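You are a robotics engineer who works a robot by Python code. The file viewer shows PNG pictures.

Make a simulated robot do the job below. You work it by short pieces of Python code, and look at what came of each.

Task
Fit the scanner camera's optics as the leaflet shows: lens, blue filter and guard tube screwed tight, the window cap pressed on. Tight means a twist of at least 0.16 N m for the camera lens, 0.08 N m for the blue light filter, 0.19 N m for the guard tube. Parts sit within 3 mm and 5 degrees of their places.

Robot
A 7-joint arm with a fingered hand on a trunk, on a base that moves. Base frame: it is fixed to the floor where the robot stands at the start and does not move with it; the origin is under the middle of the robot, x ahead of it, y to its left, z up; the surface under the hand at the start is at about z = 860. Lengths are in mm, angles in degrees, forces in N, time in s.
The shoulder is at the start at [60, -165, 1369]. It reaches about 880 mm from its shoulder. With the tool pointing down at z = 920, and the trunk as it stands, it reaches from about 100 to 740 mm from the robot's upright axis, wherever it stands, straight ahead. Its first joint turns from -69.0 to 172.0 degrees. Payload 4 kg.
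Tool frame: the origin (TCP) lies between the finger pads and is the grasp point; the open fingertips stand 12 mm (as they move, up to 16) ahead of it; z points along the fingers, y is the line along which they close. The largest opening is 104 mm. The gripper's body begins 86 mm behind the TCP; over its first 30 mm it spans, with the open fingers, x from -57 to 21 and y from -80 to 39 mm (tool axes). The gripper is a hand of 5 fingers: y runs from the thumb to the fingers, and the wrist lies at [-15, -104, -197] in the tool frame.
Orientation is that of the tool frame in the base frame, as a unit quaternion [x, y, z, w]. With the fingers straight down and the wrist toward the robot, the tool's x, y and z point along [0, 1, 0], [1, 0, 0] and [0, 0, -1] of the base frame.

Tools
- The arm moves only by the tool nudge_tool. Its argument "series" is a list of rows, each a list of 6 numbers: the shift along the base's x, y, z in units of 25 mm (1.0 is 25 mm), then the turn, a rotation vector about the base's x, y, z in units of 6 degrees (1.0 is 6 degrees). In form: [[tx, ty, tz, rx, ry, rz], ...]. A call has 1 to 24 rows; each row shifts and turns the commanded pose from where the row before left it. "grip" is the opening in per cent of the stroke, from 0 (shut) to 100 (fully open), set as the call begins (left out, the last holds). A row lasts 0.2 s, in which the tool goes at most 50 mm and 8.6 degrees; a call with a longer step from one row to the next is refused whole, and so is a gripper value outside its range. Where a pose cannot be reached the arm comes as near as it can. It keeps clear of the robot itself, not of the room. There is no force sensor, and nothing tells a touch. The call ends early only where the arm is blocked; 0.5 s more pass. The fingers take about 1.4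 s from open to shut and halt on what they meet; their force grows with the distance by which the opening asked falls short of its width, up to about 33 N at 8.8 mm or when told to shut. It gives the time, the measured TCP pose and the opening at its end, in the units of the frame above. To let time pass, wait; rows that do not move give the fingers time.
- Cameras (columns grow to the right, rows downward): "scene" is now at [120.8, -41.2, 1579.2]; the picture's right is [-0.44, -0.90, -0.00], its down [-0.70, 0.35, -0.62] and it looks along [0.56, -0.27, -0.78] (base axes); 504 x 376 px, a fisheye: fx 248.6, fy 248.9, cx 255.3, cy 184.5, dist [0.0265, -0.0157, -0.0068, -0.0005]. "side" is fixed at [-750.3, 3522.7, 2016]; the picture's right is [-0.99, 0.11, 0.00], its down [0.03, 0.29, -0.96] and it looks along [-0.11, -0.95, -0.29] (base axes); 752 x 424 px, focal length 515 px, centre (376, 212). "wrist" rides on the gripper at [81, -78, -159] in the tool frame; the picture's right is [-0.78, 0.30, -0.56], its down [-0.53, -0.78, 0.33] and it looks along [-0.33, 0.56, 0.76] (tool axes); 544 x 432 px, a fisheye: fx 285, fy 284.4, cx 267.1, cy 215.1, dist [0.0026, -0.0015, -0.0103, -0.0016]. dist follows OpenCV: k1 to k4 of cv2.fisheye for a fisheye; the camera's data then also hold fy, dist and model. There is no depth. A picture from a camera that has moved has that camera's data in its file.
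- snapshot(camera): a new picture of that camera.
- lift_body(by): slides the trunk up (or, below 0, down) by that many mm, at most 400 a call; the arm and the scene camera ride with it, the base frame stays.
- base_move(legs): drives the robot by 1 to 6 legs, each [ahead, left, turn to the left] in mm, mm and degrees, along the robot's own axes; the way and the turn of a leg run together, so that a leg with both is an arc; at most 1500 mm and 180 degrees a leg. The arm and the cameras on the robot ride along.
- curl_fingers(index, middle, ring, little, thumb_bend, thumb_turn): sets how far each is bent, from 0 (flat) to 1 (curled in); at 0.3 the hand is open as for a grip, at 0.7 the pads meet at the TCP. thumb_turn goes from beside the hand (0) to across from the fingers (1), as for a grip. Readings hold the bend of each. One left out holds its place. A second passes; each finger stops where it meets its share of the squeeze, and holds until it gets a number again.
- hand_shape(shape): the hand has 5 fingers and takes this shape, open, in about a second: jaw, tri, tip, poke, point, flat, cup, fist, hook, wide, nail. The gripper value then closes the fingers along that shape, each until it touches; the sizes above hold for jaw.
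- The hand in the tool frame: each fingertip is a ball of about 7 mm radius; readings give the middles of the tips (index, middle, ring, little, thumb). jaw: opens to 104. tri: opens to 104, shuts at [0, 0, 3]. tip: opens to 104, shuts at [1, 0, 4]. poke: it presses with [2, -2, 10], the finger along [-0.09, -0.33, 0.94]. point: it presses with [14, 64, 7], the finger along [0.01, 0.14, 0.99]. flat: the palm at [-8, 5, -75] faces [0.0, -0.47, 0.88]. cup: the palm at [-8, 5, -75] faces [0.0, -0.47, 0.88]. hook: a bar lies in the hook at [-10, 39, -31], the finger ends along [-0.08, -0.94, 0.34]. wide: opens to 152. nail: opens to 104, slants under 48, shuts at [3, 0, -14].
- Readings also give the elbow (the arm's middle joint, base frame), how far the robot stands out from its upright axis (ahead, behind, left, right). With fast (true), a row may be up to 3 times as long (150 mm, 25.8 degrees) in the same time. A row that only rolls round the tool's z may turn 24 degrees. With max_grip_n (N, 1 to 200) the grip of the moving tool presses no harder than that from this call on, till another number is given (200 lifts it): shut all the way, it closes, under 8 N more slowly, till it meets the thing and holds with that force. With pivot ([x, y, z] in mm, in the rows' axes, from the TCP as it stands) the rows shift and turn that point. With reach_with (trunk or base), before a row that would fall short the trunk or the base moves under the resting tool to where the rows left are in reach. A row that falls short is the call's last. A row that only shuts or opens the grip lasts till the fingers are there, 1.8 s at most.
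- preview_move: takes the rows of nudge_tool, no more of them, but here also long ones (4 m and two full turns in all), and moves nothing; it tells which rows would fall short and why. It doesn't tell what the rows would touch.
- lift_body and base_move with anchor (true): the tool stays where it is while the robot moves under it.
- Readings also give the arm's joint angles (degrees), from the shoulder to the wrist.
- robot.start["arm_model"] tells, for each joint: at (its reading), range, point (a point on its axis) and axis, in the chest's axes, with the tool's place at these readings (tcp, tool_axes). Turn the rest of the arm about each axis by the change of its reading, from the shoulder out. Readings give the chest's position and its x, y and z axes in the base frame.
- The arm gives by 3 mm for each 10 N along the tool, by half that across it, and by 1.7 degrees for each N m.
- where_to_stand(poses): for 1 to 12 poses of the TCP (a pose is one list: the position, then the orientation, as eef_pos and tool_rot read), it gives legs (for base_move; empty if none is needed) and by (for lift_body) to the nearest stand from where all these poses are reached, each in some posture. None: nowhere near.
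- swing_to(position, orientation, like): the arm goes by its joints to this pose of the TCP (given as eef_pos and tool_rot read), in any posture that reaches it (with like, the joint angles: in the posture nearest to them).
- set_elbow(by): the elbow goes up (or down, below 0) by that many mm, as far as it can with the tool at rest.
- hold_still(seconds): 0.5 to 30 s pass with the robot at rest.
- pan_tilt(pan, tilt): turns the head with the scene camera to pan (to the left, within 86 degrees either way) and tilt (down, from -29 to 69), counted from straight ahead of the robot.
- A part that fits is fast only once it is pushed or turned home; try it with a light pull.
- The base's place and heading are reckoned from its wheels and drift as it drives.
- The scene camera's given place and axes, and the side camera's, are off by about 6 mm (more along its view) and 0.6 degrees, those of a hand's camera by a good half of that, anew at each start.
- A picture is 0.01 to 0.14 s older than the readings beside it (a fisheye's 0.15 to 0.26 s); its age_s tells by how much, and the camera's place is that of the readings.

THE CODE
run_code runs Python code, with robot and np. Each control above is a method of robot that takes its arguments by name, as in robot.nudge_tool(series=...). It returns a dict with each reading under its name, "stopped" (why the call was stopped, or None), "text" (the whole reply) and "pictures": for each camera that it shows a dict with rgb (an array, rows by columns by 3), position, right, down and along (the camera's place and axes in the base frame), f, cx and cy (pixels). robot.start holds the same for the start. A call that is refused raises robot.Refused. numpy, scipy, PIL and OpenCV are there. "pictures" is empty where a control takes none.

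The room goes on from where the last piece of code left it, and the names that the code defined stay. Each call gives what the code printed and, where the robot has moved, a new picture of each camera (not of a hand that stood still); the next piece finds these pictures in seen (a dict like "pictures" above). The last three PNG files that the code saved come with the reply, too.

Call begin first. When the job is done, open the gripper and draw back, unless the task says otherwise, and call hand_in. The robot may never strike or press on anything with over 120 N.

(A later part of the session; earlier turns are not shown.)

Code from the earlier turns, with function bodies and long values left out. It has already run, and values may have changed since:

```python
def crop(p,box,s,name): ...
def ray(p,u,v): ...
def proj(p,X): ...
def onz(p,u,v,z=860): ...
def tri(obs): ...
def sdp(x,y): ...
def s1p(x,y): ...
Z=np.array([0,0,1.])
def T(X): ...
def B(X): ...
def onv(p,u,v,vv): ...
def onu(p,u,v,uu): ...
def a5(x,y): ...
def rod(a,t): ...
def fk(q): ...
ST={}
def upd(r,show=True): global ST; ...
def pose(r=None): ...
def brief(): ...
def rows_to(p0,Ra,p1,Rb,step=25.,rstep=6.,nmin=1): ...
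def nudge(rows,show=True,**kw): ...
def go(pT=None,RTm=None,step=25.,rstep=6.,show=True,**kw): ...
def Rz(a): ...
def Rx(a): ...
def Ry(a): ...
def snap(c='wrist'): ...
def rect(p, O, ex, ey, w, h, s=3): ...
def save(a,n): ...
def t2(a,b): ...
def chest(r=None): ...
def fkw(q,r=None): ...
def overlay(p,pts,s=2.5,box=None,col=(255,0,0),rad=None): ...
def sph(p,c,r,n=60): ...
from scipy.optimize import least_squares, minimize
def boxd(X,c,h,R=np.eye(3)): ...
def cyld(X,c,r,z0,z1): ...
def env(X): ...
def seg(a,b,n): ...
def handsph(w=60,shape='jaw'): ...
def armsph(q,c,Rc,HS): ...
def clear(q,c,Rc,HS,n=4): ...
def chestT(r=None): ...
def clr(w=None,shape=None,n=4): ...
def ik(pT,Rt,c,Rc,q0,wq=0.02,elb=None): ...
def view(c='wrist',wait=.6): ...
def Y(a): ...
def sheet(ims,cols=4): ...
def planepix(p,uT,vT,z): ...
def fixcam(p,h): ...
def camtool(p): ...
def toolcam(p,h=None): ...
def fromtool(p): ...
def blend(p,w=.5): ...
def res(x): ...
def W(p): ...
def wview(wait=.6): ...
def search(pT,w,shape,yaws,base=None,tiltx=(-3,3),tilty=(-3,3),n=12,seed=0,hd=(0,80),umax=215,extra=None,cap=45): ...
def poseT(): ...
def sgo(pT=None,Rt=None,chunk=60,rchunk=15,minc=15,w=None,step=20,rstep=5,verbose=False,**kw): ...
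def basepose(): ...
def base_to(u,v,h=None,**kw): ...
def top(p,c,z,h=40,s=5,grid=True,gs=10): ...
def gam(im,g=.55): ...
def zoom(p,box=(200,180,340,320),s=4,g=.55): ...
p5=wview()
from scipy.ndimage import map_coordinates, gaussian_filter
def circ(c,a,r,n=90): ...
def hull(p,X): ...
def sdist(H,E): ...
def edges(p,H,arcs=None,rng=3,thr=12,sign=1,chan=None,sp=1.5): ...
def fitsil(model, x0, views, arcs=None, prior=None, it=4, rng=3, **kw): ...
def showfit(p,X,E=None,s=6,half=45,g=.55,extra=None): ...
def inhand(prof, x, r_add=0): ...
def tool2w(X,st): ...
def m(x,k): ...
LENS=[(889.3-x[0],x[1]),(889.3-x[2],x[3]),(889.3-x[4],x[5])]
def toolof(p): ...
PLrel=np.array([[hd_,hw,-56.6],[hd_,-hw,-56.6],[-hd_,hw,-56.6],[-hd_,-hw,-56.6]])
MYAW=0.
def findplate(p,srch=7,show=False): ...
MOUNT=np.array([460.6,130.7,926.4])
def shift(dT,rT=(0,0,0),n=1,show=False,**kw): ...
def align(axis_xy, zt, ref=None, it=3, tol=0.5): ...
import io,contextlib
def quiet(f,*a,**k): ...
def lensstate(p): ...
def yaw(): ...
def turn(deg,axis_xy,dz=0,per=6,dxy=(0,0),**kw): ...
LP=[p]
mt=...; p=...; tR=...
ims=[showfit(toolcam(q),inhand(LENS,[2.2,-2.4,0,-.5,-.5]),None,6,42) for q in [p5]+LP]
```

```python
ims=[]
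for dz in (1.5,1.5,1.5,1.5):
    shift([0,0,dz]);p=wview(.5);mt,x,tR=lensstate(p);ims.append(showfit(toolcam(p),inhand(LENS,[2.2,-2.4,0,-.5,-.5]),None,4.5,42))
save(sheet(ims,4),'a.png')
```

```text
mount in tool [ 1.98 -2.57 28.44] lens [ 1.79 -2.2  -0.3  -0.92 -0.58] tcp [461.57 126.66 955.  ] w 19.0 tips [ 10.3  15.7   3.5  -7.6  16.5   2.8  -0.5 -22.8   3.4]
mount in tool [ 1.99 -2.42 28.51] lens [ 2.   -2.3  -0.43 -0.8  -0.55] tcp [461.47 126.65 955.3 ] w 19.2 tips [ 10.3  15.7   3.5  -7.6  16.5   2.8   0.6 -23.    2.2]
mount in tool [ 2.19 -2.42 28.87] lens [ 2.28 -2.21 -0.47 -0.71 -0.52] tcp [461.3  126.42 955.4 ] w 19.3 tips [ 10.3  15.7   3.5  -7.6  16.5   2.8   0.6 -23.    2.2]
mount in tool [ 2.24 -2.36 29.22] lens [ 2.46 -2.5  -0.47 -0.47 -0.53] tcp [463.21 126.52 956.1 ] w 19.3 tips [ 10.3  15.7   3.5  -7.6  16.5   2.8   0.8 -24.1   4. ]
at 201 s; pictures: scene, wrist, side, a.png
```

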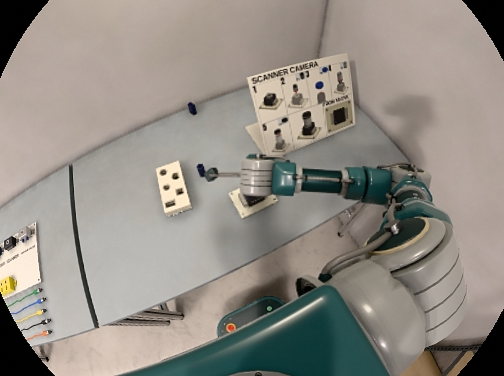

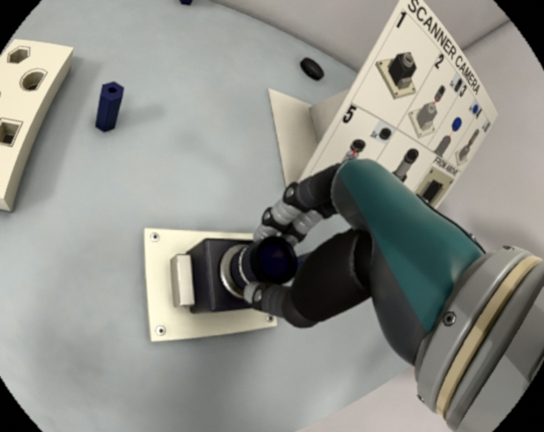

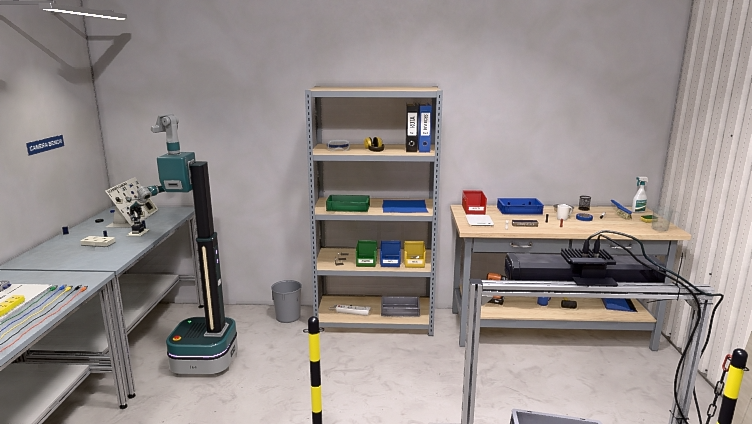

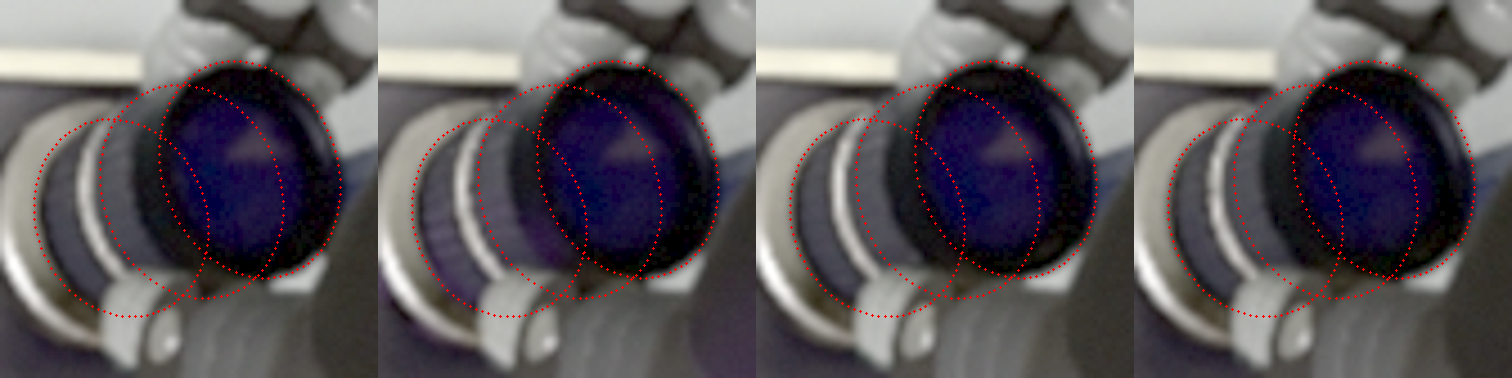

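```python
shift([0,0,2]);p=wview(.5);mt,x,tR=lensstate(p)
shift([0,0,-5.5]);p=wview(.5);mt,x,tR=lensstate(p)
```

```text
mount in tool [ 2.19 -2.49 29.94] lens [ 2.77 -3.08 -0.97  0.04 -0.48] tcp [462.71 127.15 956.9 ] w 18.9 tips [ 10.3  15.7   3.5  -7.6  16.5   2.8   0.8 -24.1   4. ]
mount in tool [ 1.91 -3.25 28.92] lens [ 2.12 -3.11 -0.49 -1.1  -0.56] tcp [462.79 127.26 955.9 ] w 18.8 tips [  9.8  14.7   4.3  -8.2  14.8   4.6   0.8 -24.1   4. ]
at 203 s; pictures: scene, wrist, side
```

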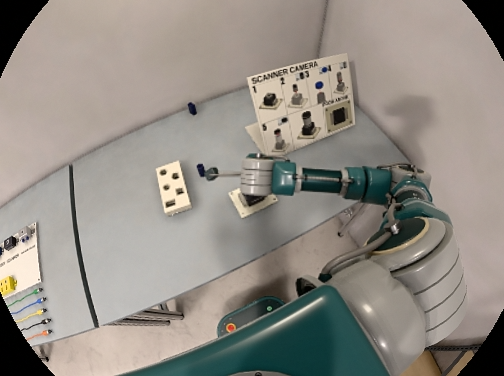

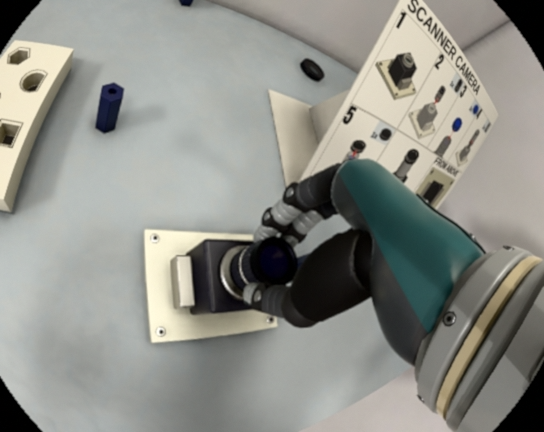

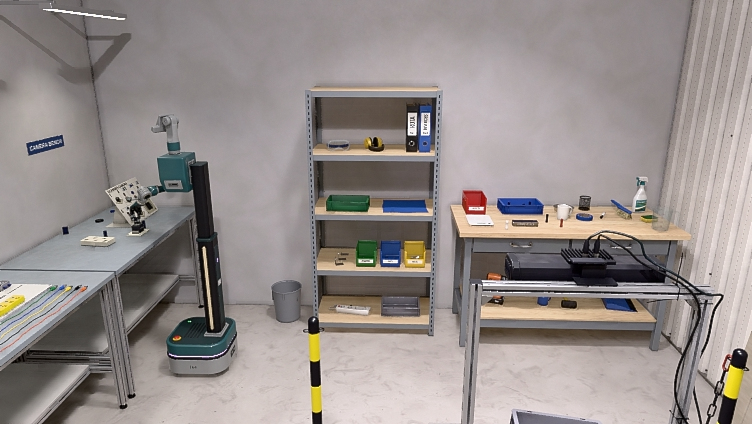

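```python
def grip(g,n=None,rows=1):
    kw={} if n is None else dict(max_grip_n=n)
    return nudge([[0]*6]*rows,grip=g,show=False,**kw)
grip(55);p=wview();mt,x,tR=lensstate(p)
def stackfit(p,prof,arcs,z0,**kw):
    m=quiet(findplate,p)
    mod=lambda x,k:B(np.vstack([circ([m[0]+x[1],m[1]+x[2],m[2]+x[0]+dz],Z,r) for dz,r in prof]))
    x,E=fitsil(mod,[z0,0,0],[p],arcs=[arcs],prior=[10,.1,.1],**kw);return x,showfit(p,mod(x,0),E[0],5,45)
LPROF=[(0,LENS[0][1]),(LENS[0][0]-LENS[1][0],LENS[1][1]),(LENS[0][0]-LENS[2][0],LENS[2][1])]
ims=[stackfit(p,LPROF,[(-70,70)],42)[1]]
for a in (60,60,70):
    turn(a,(1,-2),per=8);p=wview();print(yaw(),poseT()[0]);ims.append(stackfit(p,LPROF,[(-70,70)],42)[1])
save(sheet(ims,2),'a.png');brief()
```

```text
mount in tool [ 0.93 -3.29 27.75] lens [ 0.57 -2.75  0.54 -1.24 -0.84] tcp [463.76 126.91 954.3 ] w 55.7 tips [  8.5  34.7   4.   -7.7  35.6   4.1   0.6 -36.8   2.9]
fit [43.33  0.05  0.01] n [38] med|r| 0.1
30.189408328073604 [462.94 129.51 955.5 ]
fit [42.85 -0.01 -0.18] n [50] med|r| 0.11
90.16679767123169 [463.39 133.03 954.3 ]
fit [42.73  0.03 -0.04] n [52] med|r| 0.1
160.08199621453176 [460.31 131.43 954.1 ]
fit [42.95 -0.01 -0.01] n [41] med|r| 0.1
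t 213.5 stop None | tcpT [460.31 131.43 954.1 ] zT [-0.003, -0.003, -1.0] yT [-0.94, 0.341, 0.002] w 55.9 q [58.7, 43.2, -78.3, 78.9, 99.8, -97.4, -125.3] elbT [ 301.48  -53.5  1237.7 ] chestz 1370.8 base [62.2, 316.7, -8.2]
at 214 s; pictures: scene, wrist, side, a.png
```

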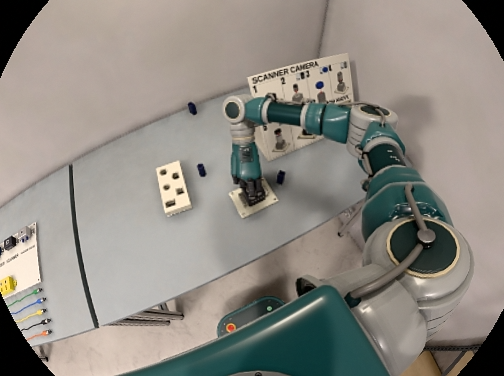

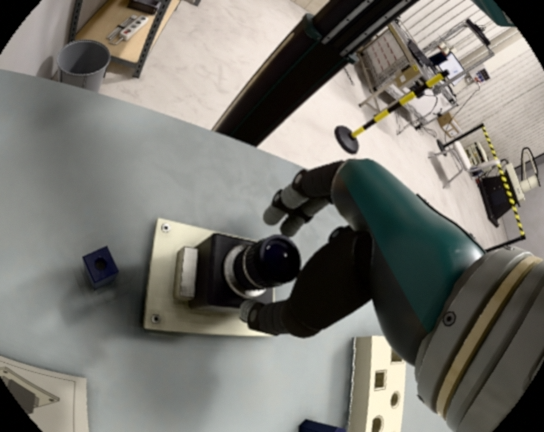

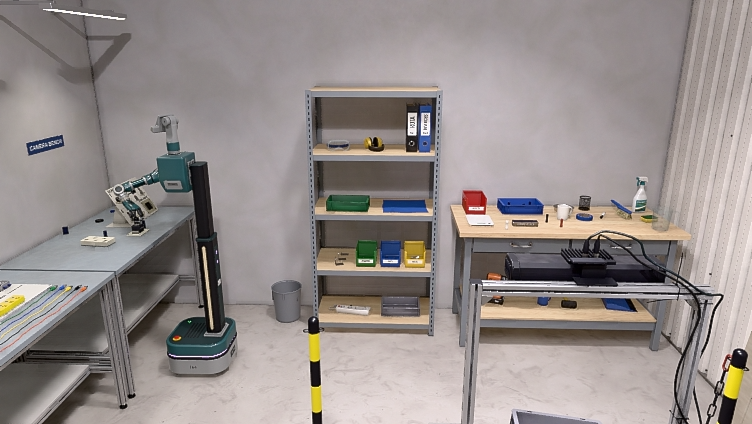

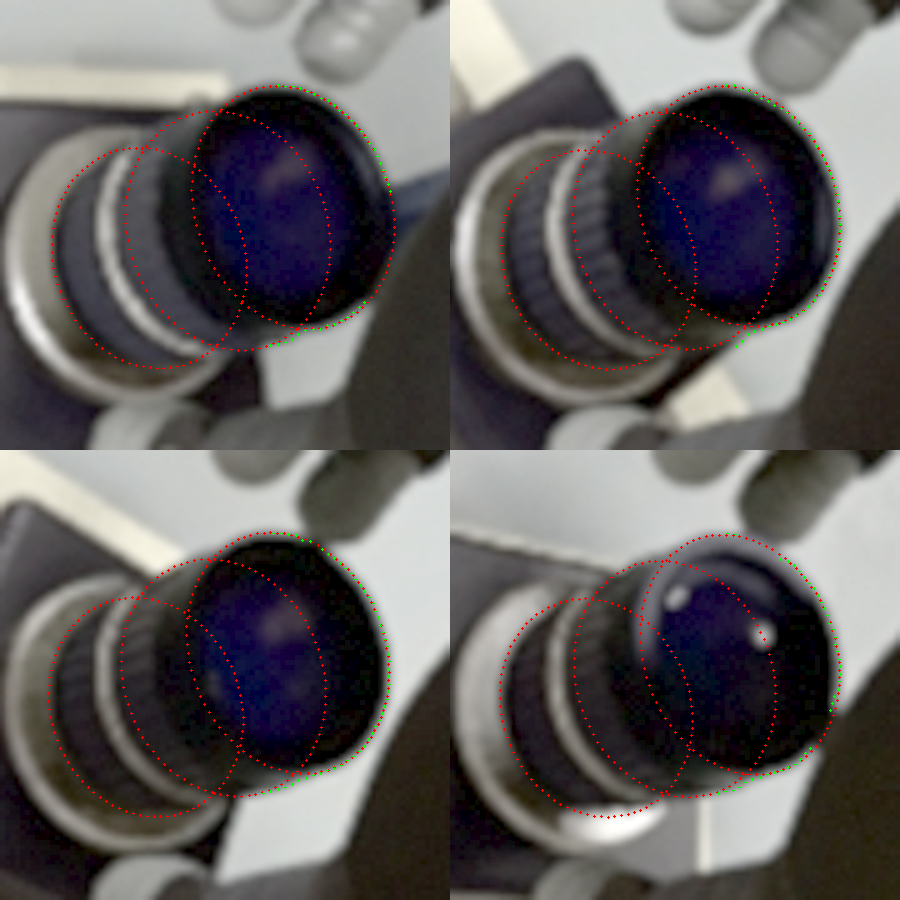

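```python
def camyaw(p):
    R=toolof(p)[1]; return np.degrees(np.arctan2(R[1,1],R[0,1]))
def stroke(total,axis,step=20,dz_per=0,stoplag=None,gain=.5,per=5,keep=None):
    p=wview(.5);y0=camyaw(p);cum=0;out=[p]
    m=quiet(findplate,p);tp,tR=toolof(p);d=np.zeros(2)
    while cum<total-1e-6:
        s=min(step,total-cum);r=turn(-s,axis,dz=dz_per*s/360,per=per,dxy=d);cum+=s
        p=wview(.5);out.append(p);m=quiet(findplate,p);tp,tR=toolof(p)
        mt=tR.T@(m[:3]-tp) if m is not None else np.full(3,np.nan)
        lag=(camyaw(p)-(y0-cum)+180)%360-180
        d=np.nan_to_num((tR@np.r_[(mt[:2]-axis)*gain,0])[:2]);d=np.clip(d,-1,1)
        print(f'{cum:4.0f} yaw {camyaw(p):6.1f} lag {lag:5.2f} plateyaw {(m[3] if m is not None else 0):5.2f} mount',mt,'w',ST['gripper_width'],'tips',np.array(ST['fingertips'])[[0,1,4]].ravel(),r['stopped'] or '')
        if r['stopped'] or 'out of reach' in r['text']: print(r['text']);break
        if stoplag and lag>stoplag: break
    return out
p=align((1.5,-2.0),28.0,it=3)
grip(0,6);grip(0,20,2)
o=stroke(200,np.array([1.5,-2.0]),stoplag=1.2)
save(sheet([zoom(q,(215,215,310,310),4) for q in o],4),'a.png')
```

```text
mount [463.91 129.77 927.59  -2.21] n [(0, np.float64(0.16)), (3, np.float64(1.58))] res 1.8 in tool [ 1.08 -4.5  26.6 ]
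  need [ 2.5  -0.45  1.39] tilt [ 0.12 -0.18  0.  ]
  mount [460.41 130.59 926.    -0.01] n [(1, np.float64(0.7)), (3, np.float64(1.63))] res 0.6 in tool [-0.41  1.7  29.7 ]
  need [-2.84  3.05 -1.7 ] tilt [ 0.1 -0.2  0. ]
  mount [463.54 129.53 928.9   -1.48] n [(0, np.float64(0.18)), (3, np.float64(1.53))] res 2.2 in tool [ 2.12 -5.67 26.24]
  need [ 3.24 -1.83  1.76] tilt [ 0.12 -0.17  0.  ]
  20 yaw  140.2 lag  0.13 plateyaw  0.10 mount [ 2.15 -2.28 28.94] w 21.6 tips [  9.5  17.    4.6  -9.1  16.1   3.9  -0.7 -24.2   2.9] 
  40 yaw  120.2 lag  0.17 plateyaw -0.15 mount [ 2.62 -2.51 28.5 ] w 22.1 tips [  9.5  17.    4.6  -9.1  16.1   3.9   0.4 -24.2   3.8] 
  60 yaw  100.3 lag  0.27 plateyaw -0.01 mount [ 2.3  -2.76 28.75] w 20.5 tips [  9.8  16.    3.7  -8.2  15.1   4.   -1.1 -24.5   3.5] 
  80 yaw   80.3 lag  0.27 plateyaw  0.03 mount [ 2.92 -2.54 28.61] w 20.9 tips [  7.9  17.2   3.4  -8.2  15.1   4.    1.  -24.4   2.9] 
 100 yaw   60.4 lag  0.30 plateyaw  0.04 mount [ 2.27 -2.29 28.19] w 19.5 tips [  7.9  17.2   3.4  -9.   14.2   4.1  -1.3 -23.    3.3] 
 120 yaw   40.3 lag  0.21 plateyaw  0.09 mount [ 1.95 -1.94 28.46] w 19.6 tips [  7.9  17.2   3.4  -9.   14.2   4.1  -1.3 -23.    3.3] 
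 140 yaw   20.1 lag  0.06 plateyaw  0.02 mount [ 2.16 -1.35 28.5 ] w 20.0 tips [  7.8  18.    3.8  -8.8  15.3   3.3  -1.3 -23.    3.3] 
 160 yaw    0.1 lag  0.04 plateyaw  0.00 mount [ 2.44 -1.56 28.29] w 20.4 tips [  7.8  18.    3.8  -8.8  15.3   3.3  -0.1 -22.5   2.6] 
 180 yaw  -19.9 lag  0.07 plateyaw -0.02 mount [ 2.48 -1.62 28.05] w 20.4 tips [  7.8  18.    3.8  -8.8  15.3   3.3  -0.1 -22.5   2.6] 
 200 yaw  -39.8 lag  0.13 plateyaw  0.18 mount [ 2.9  -1.34 27.9 ] w 20.4 tips [  7.8  18.    3.8  -8.7  14.8   4.4  -0.1 -22.5   2.6]
at 237 s; pictures: scene, wrist, side, a.png
```

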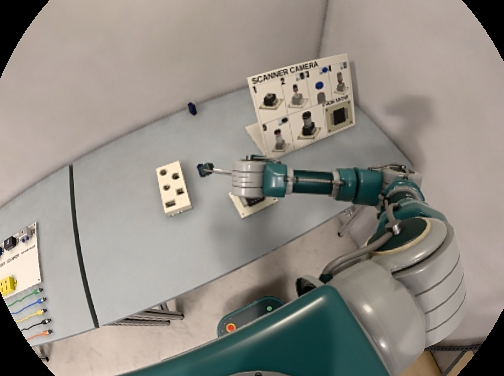

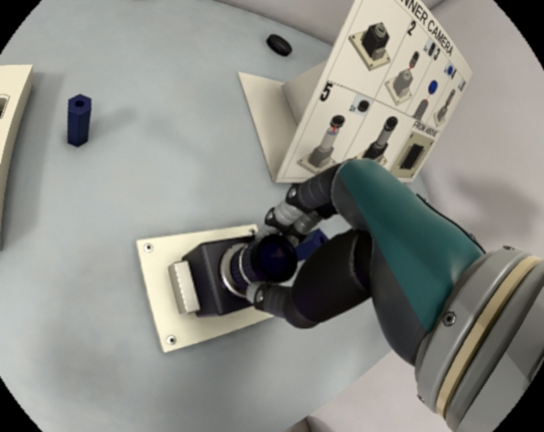

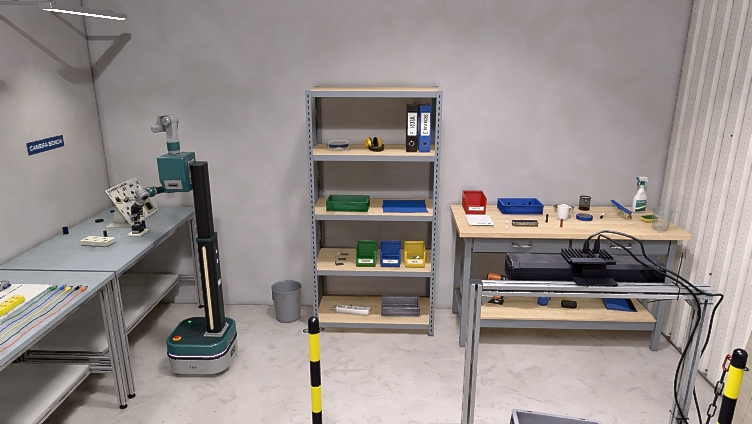

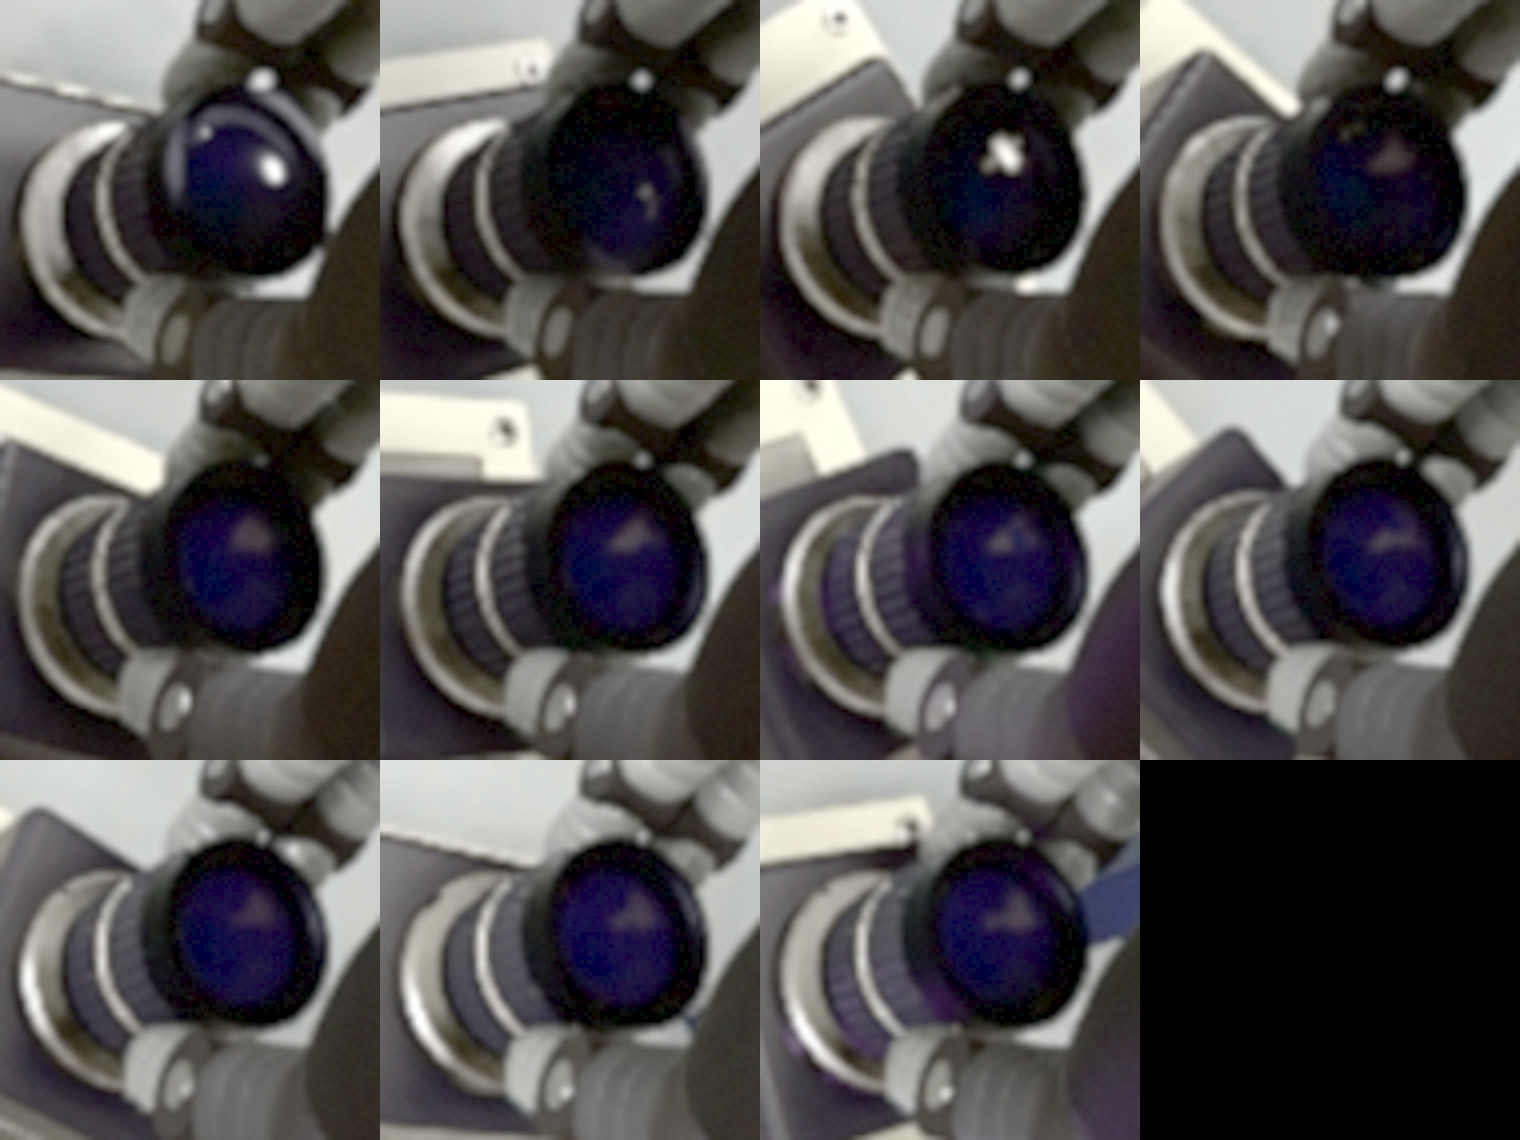

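```python
import inspect
def findplate(p,srch=5,thr=.3):
    g=rect(p,[MOUNT[0]+70,MOUNT[1]+85,MOUNT[2]-56.6],[0,-1,0],[-1,0,0],170,140,5).astype(float).mean(2)
    g2=gaussian_filter(g,11);gg=gaussian_filter(g,5);gx=np.gradient(gg,axis=1);gy=np.gradient(gg,axis=0)
    gxx=np.gradient(gx,axis=1);gyy=np.gradient(gy,axis=0);gxy=np.gradient(gy,axis=1);L=(gxx+gyy)/2-np.sqrt(((gxx-gyy)/2)**2+gxy**2)
    pts=[];PR=PLrel@Rz(MYAW).T
    for j,s in enumerate(PR):
        x,y=int((85-s[1])*5),int((70-s[0])*5);h=int(srch*5);lam=L[y-h:y+h+1,x-h:x+h+1]
        iy,ix=np.unravel_index(lam.argmax(),lam.shape);sc=lam.max()
        X=np.array([MOUNT[0]+70-(y-h+iy+.5)/5,MOUNT[1]+85-(x-h+ix+.5)/5,MOUNT[2]-56.6])
        if sc>thr and g2[y-h+iy,x-h+ix]>60: pts.append((j,X,sc))
    if not pts: print('plate not found');return None
    d=np.array([X-MOUNT-PR[j] for j,X,_ in pts]);sc=np.array([q[2] for q in pts])
    sup=[(np.linalg.norm(d-e,axis=1)<1.5) for e in d];best=sup[int(np.argmax([(s*np.sqrt(sc)).sum() for s in sup]))]
    pts=[q for q,b in zip(pts,best) if b];uv=[proj(p,B(X)) for _,X,_ in pts]
    def f(x): return np.r_[np.concatenate([proj(p,B(x[:3]+Rz(x[3])@PLrel[j]))-u for (j,_,_),u in zip(pts,uv)])/.25,(x[2]-MOUNT[2])/.5,(x[3]-MYAW)/.3]
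    s=least_squares(f,np.r_[MOUNT,MYAW]);tp,tR=toolof(p)
    print('  mount',s.x,'n',[(q[0],round(float(q[2]),2)) for q in pts],'res',np.abs(s.fun[:-2]).max().round(1),'in tool',tR.T@(s.x[:3]-tp))
    return s.x
def back(to=150,axis=(1.5,-2),g=55,prof=None,z0=42,arcs=[(-70,70)]):
    grip(g);ims=[];y=yaw()
    for a in (30,90,to):
        turn((a-y),axis,per=8);y=a;p=wview()
        if prof is not None: ims.append(stackfit(p,prof,arcs,z0)[1])
    return ims
ims=back(prof=LPROF,z0=42)
p=align((2.0,-2.0),27.5,it=3)
grip(0,6);grip(0,20,2)
o=stroke(190,np.array([2.2,-2.0]),stoplag=.9,dz_per=-1.5)
save(sheet([zoom(q,(215,215,310,310),4) for q in o],4),'a.png')
```

```text
fit [42.14 -0.02 -0.07] n [41] med|r| 0.11
fit [42.21  0.01 -0.02] n [53] med|r| 0.1
fit [42.53  0.05  0.  ] n [52] med|r| 0.1
  mount [460.3 130.7 926.4   0. ] n [(3, 1.74)] res 0.0 in tool [ 3.08 -3.54 26.9 ]
  need [ 0.8  -1.7   0.61] tilt [ 0.37 -0.07  0.  ]
  mount [461.3 130.7 926.4  -0. ] n [(1, 0.76), (3, 1.82)] res 0.0 in tool [ 0.94 -2.03 27.91]
  need [ 0.55  0.9  -0.41] tilt [ 0.36 -0.06  0.  ]
  mount [460.78 130.93 926.27  -0.  ] n [(1, 0.64), (3, 1.72)] res 0.4 in tool [ 1.71 -1.44 28.86]
  need [-0.34  0.52 -1.36] tilt [ 0.37 -0.06  0.  ]
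  20 yaw  129.9 lag -0.05 plateyaw  0.00 mount [ 1.83 -2.42 28.49] w 22.4 tips [  9.2  17.4   3.8  -8.7  14.4   3.5  -0.8 -23.1   4. ] 
  40 yaw  110.0 lag  0.03 plateyaw -0.06 mount [ 2.36 -1.73 28.56] w 23.3 tips [  9.3  17.9   3.8  -8.3  15.5   4.5   0.2 -23.2   3. ] 
  60 yaw   90.0 lag -0.03 plateyaw -0.04 mount [ 2.44 -1.86 28.7 ] w 22.0 tips [  8.2  18.2   3.8  -8.6  16.2   4.2   0.2 -23.2   3. ] 
  80 yaw   70.1 lag  0.08 plateyaw  0.13 mount [ 3.14 -2.32 28.29] w 21.5 tips [  9.3  17.1   3.9  -9.   14.6   4.5   0.3 -22.4   2.8] 
 100 yaw   50.0 lag  0.05 plateyaw  0.00 mount [ 2.84 -2.11 28.19] w 21.9 tips [  9.2  16.3   4.4  -8.4  14.7   3.7   0.3 -22.4   2.8] 
 120 yaw   29.9 lag -0.06 plateyaw  0.02 mount [ 2.32 -1.89 28.28] w 22.5 tips [  9.2  16.3   4.4  -8.4  14.7   3.7  -1.4 -23.    2.7] 
 140 yaw   10.3 lag  0.27 plateyaw  0.08 mount [ 2.32 -1.88 28.23] w 20.1 tips [  9.2  16.3   4.4  -8.4  14.7   3.7  -1.4 -23.    2.7] 
 160 yaw   -9.8 lag  0.26 plateyaw -0.17 mount [ 2.96 -1.47 28.13] w 20.5 tips [  8.5  18.2   4.3  -8.4  14.7   3.7  -0.6 -22.3   2.7] 
 180 yaw  -29.7 lag  0.30 plateyaw -0.09 mount [ 3.17 -1.4  27.98] w 20.1 tips [  8.5  18.2   4.3  -8.7  14.4   4.   -0.6 -22.3   2.7] 
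 190 yaw  -40.0 lag -0.02 plateyaw  0.11 mount [ 3.06 -1.08 28.04] w 20.3 tips [  6.9  17.    4.4  -8.7  14.4   4.    1.  -22.    2.8]
at 270 s; pictures: scene, wrist, side, a.png
```

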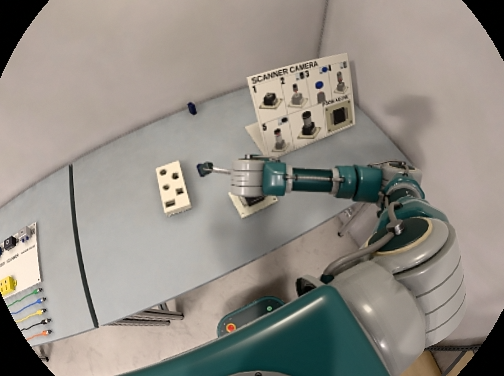

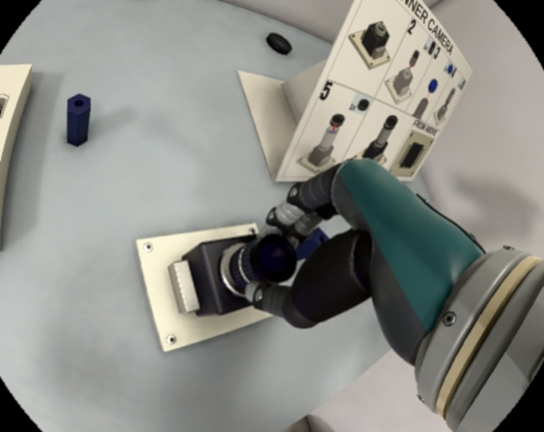

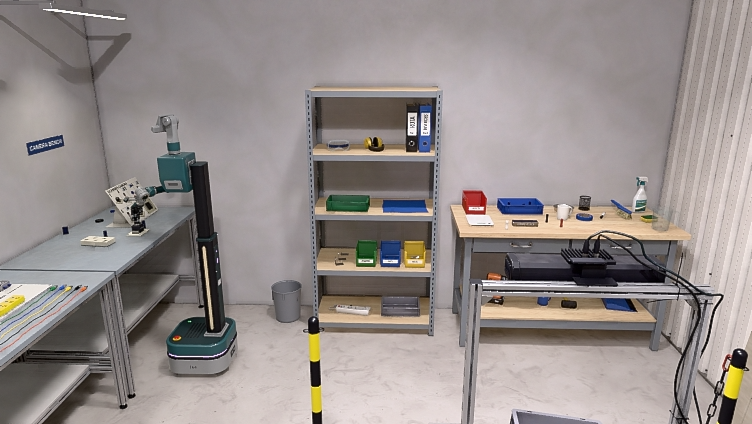

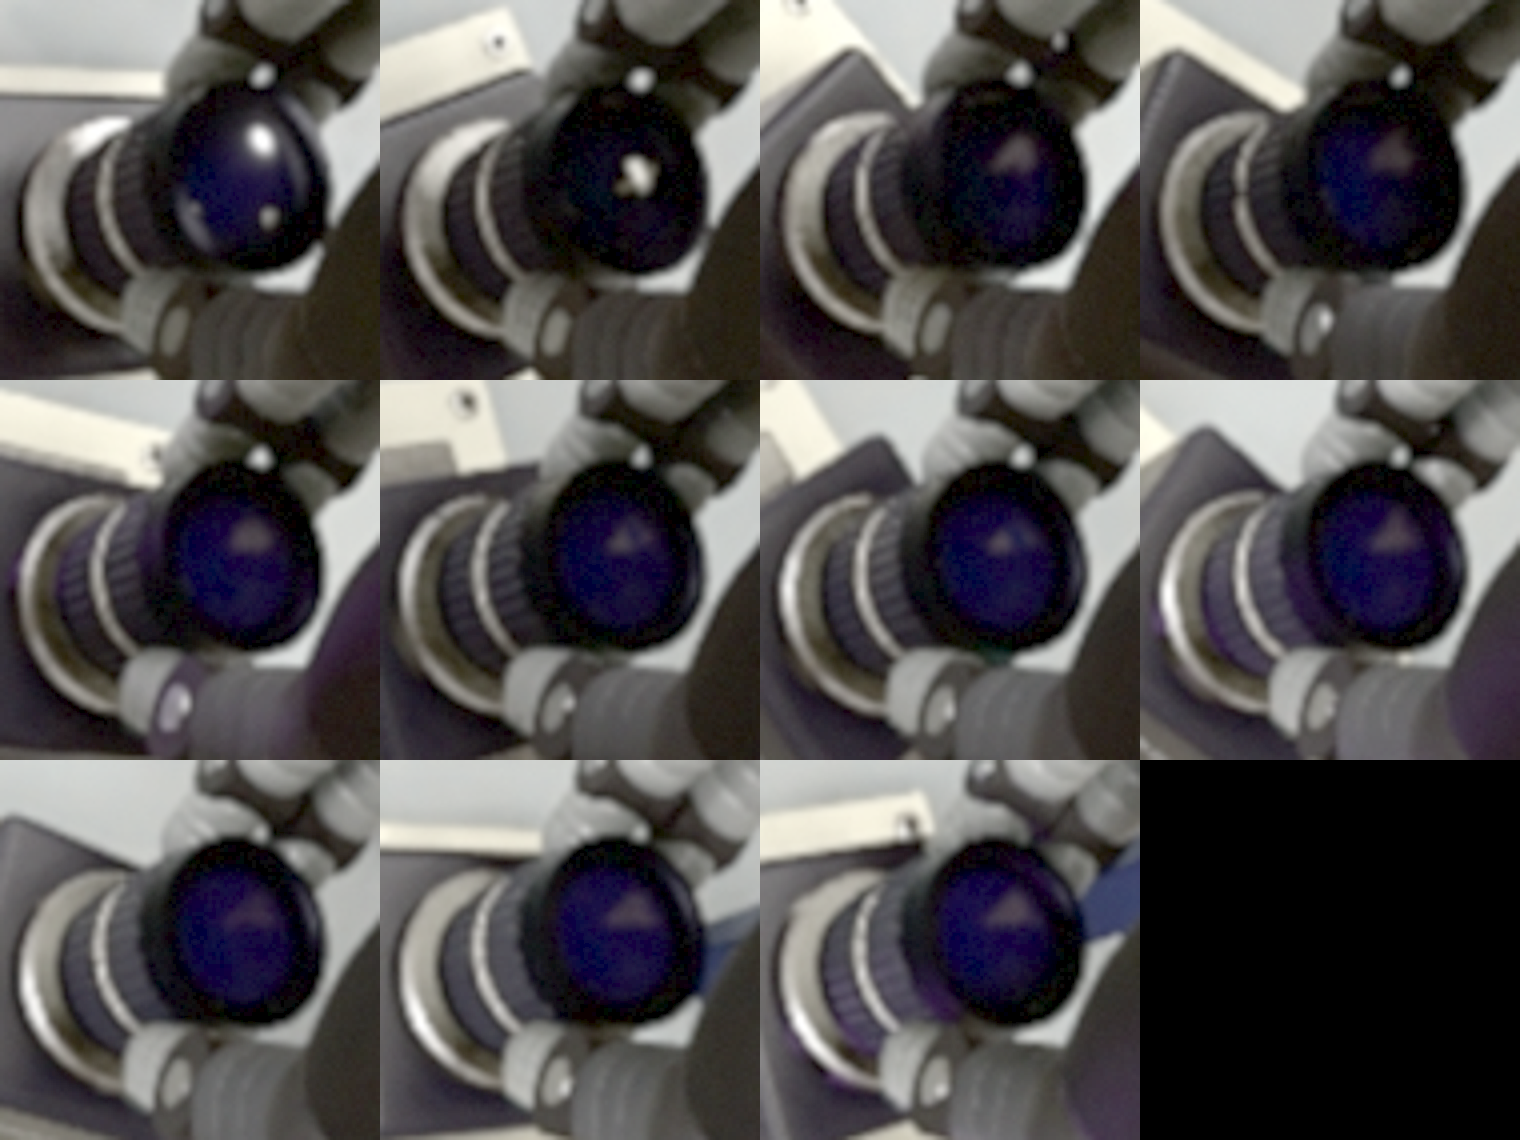

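```python
import datetime;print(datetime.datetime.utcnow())
for k in range(2):
    ims=back(prof=LPROF,z0=41.5)
    p=quiet(align,(2.0,-2.0),27.5,it=3)
    grip(0,6);grip(0,20,2)
    o=stroke(180,np.array([2.2,-2.0]),stoplag=.8,dz_per=-1,step=30)
    if len(o)<7: break
save(sheet([zoom(q,(215,215,310,310),4) for q in o],4),'a.png');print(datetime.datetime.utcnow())
```

```text
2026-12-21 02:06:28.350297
fit [41.78 -0.01 -0.09] n [49] med|r| 0.11
fit [42.22  0.   -0.01] n [51] med|r| 0.1
fit [42.01  0.04  0.  ] n [53] med|r| 0.19
  30 yaw  120.3 lag  0.26 plateyaw -0.08 mount [ 1.65 -2.09 27.05] w 20.9 tips [  9.   16.3   3.3  -8.6  16.4   3.9  -0.6 -22.3   3.2] 
  60 yaw   90.1 lag  0.03 plateyaw -0.01 mount [ 2.45 -2.08 26.62] w 20.9 tips [  9.   16.3   3.3  -8.6  16.4   3.9   0.2 -22.9   3. ] 
  90 yaw   60.0 lag -0.12 plateyaw  0.06 mount [ 1.67 -1.8  27.01] w 20.9 tips [  9.   16.3   3.3  -9.1  16.7   4.3   0.4 -22.4   3. ] 
 120 yaw   30.2 lag  0.12 plateyaw -0.06 mount [ 1.99 -1.6  27.15] w 20.9 tips [  9.   16.3   3.3  -9.1  16.7   4.3   0.4 -22.4   3. ] 
 150 yaw    0.0 lag -0.04 plateyaw  0.01 mount [ 1.41 -1.28 27.79] w 19.1 tips [  7.5  17.2   5.7  -9.1  16.7   4.3  -1.2 -23.6   3. ] 
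 180 yaw  -30.0 lag -0.08 plateyaw -0.11 mount [ 1.2  -2.03 27.39] w 19.1 tips [  7.5  17.2   5.7  -9.1  16.7   4.3  -1.2 -23.6   3. ] 
fit [41.4  -0.01 -0.05] n [51] med|r| 0.16
fit [41.64  0.03 -0.04] n [49] med|r| 0.15
fit [41.79  0.13  0.01] n [39] med|r| 0.1
  30 yaw  120.1 lag  0.23 plateyaw  0.00 mount [ 1.42 -2.54 26.99] w 21.3 tips [  8.5  15.6   4.2  -9.5  15.8   3.3  -0.1 -23.5   2.4] 
  60 yaw   90.1 lag  0.29 plateyaw -0.03 mount [ 2.01 -1.89 26.63] w 19.4 tips [ 10.5  15.9   4.7  -9.7  15.6   4.    0.5 -22.7   3. ] 
  90 yaw   60.3 lag  0.47 plateyaw  0.04 mount [ 1.69 -1.91 26.44] w 19.4 tips [  7.7  18.    6.1 -10.7  14.1   3.6   0.5 -22.7   3. ] 
 120 yaw   30.0 lag  0.13 plateyaw -0.05 mount [ 1.61 -2.02 26.39] w 19.3 tips [  7.7  18.    6.1  -9.8  14.9   3.1   0.  -22.5   3.1] 
 150 yaw    0.3 lag  0.49 plateyaw -0.02 mount [ 1.49 -2.07 26.59] w 17.9 tips [ 10.4  16.    5.4  -9.1  16.1   3.7  -1.1 -22.5   3.4] 
 180 yaw  -29.9 lag  0.29 plateyaw -0.07 mount [ 2.23 -2.11 27.03] w 17.9 tips [ 10.4  16.    5.4  -9.5  14.5   4.4   0.  -22.9   3.5] 
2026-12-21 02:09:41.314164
at 328 s; pictures: scene, wrist, side, a.png
```

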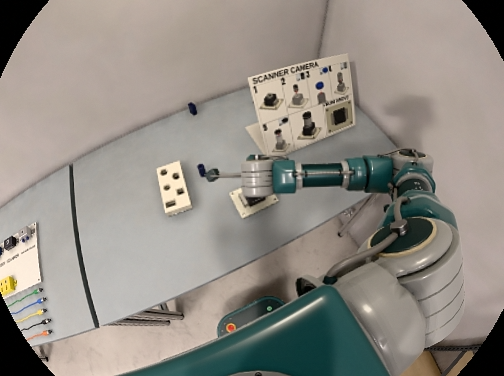

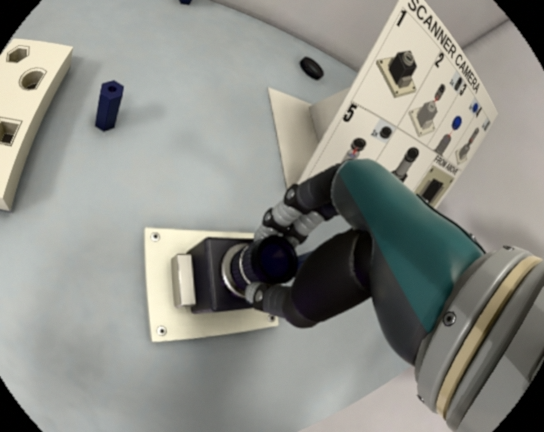

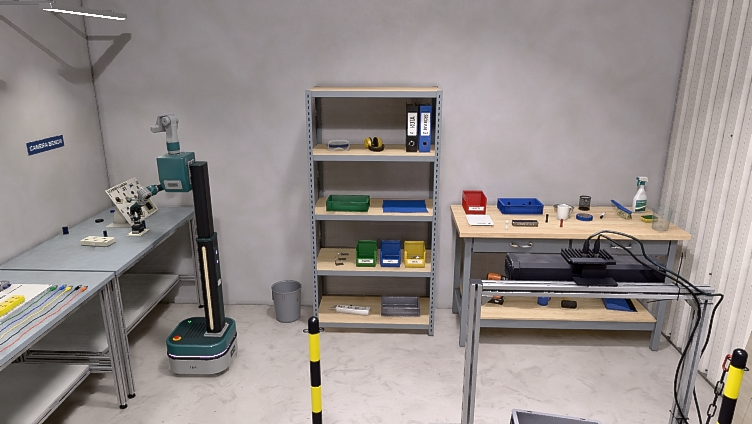

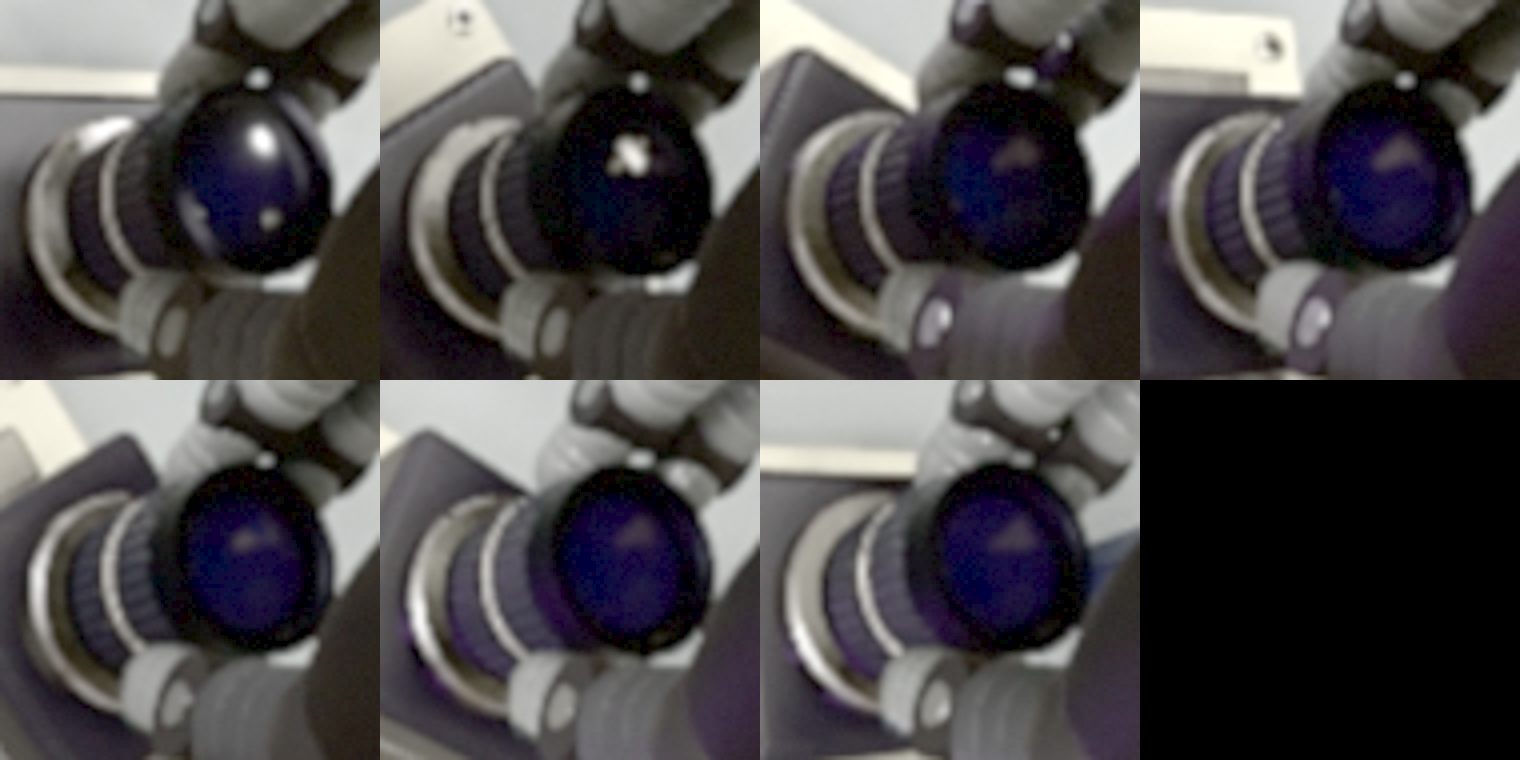

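```python
for k in range(3):
    ims=back(prof=LPROF,z0=41-.4*k)
    p=quiet(align,(2.0,-2.0),26.5,it=2)
    grip(0,6);grip(0,20,2)
    o=stroke(180,np.array([2.0,-2.0]),stoplag=.8,dz_per=-.8,step=30)
    if len(o)<7: break
save(sheet([zoom(q,(215,215,310,310),4) for q in o],4),'a.png')
```

```text
fit [40.92 -0.01 -0.07] n [49] med|r| 0.1
fit [41.19  0.02 -0.02] n [44] med|r| 0.2
fit [41.31  0.16  0.01] n [40] med|r| 0.1
  30 yaw  119.8 lag  0.16 plateyaw  0.00 mount [ 2.11 -1.69 25.84] w 20.6 tips [ 11.   17.2   4.5 -10.   14.4   4.4  -0.1 -22.8   3.1] 
  60 yaw   89.7 lag  0.05 plateyaw  0.04 mount [ 1.33 -1.9  26.01] w 20.4 tips [  8.2  16.4   4.4 -10.   14.4   4.4  -0.6 -23.2   3.4] 
  90 yaw   60.1 lag  0.46 plateyaw  0.03 mount [ 2.11 -1.93 25.85] w 20.0 tips [  8.2  16.4   4.4  -9.4  15.9   4.6   0.2 -22.1   2.4] 
 120 yaw   29.6 lag -0.04 plateyaw -0.06 mount [ 1.89 -2.35 25.79] w 19.6 tips [  8.2  16.4   4.4  -9.3  14.6   4.    0.2 -22.1   2.4] 
 150 yaw    0.0 lag  0.38 plateyaw -0.07 mount [ 1.34 -2.46 26.45] w 19.3 tips [  8.2  16.4   4.4  -8.7  15.7   4.3  -1.1 -22.7   2.6] 
 180 yaw  -30.2 lag  0.17 plateyaw -0.10 mount [ 1.47 -2.48 26.32] w 19.4 tips [  7.3  17.    4.1  -9.1  15.1   4.3  -1.3 -22.4   2.7] 
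fit [40.45 -0.01 -0.19] n [49] med|r| 0.11
fit [41.5   0.07 -0.31] n [52] med|r| 0.1
fit [41.22  0.03  0.  ] n [49] med|r| 0.1
  30 yaw  120.0 lag  0.36 plateyaw  0.16 mount [ 2.53 -1.78 25.31] w 18.7 tips [ 10.2  17.    3.6  -7.9  16.2   4.4  -0.5 -22.8   2.4] 
  60 yaw   89.6 lag -0.06 plateyaw -0.10 mount [ 2.6  -1.77 25.58] w 19.7 tips [  8.8  17.7   4.1  -8.9  14.8   3.6   1.5 -22.9   3. ] 
  90 yaw   60.0 lag  0.35 plateyaw -0.01 mount [ 2.01 -1.67 24.82] w 19.3 tips [  8.8  17.7   4.1  -8.9  14.8   3.6   0.3 -22.9   3.2] 
 120 yaw   29.8 lag  0.17 plateyaw  0.02 mount [ 2.09 -1.32 25.39] w 19.3 tips [  8.8  17.7   4.1  -8.9  14.8   3.6   0.6 -21.5   3.3] 
 150 yaw   -0.4 lag -0.01 plateyaw -0.05 mount [ 2.37 -1.76 25.1 ] w 19.3 tips [  8.8  17.7   4.1  -8.9  14.8   3.6   0.5 -23.5   3.1] 
 180 yaw  -30.3 lag  0.10 plateyaw -0.09 mount [ 1.95 -1.57 25.23] w 19.3 tips [  8.8  17.7   4.1  -8.9  14.8   3.6  -1.3 -22.6   3.5] 
fit [40.09  0.    0.01] n [48] med|r| 0.1
fit [40.63  0.05 -0.09] n [52] med|r| 0.2
fit [40.58  0.05  0.  ] n [47] med|r| 0.11
  30 yaw  120.1 lag  0.01 plateyaw -0.01 mount [ 1.75 -2.37 26.45] w 18.4 tips [  8.8  17.1   3.8  -8.7  16.5   4.1  -1.  -22.7   3.3] 
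  60 yaw   90.2 lag  0.17 plateyaw -0.05 mount [ 2.22 -2.35 26.38] w 18.9 tips [  8.8  17.1   3.8  -7.9  15.    4.4  -0.6 -23.7   3.2] 
  90 yaw   60.1 lag  0.04 plateyaw -0.02 mount [ 2.65 -1.95 26.43] w 18.9 tips [  9.4  16.5   4.6  -7.9  15.    4.4   1.1 -22.9   2.3] 
 120 yaw   30.1 lag  0.04 plateyaw  0.07 mount [ 2.72 -2.06 26.57] w 18.8 tips [  9.4  16.5   4.6  -7.9  15.    4.4   1.1 -22.9   2.3] 
 150 yaw    0.1 lag  0.04 plateyaw -0.05 mount [ 1.27 -1.68 26.56] w 18.5 tips [  8.9  17.5   3.6  -9.9  14.6   4.5  -3.3 -21.4   2.9] 
 180 yaw  -29.3 lag  0.62 plateyaw  0.05 mount [ 3.23 -1.72 26.21] w 18.2 tips [ 11.3  17.6   4.  -10.1  13.7   4.4  -3.8 -22.3   3. ] 
at 410 s; pictures: scene, wrist, side, a.png
```

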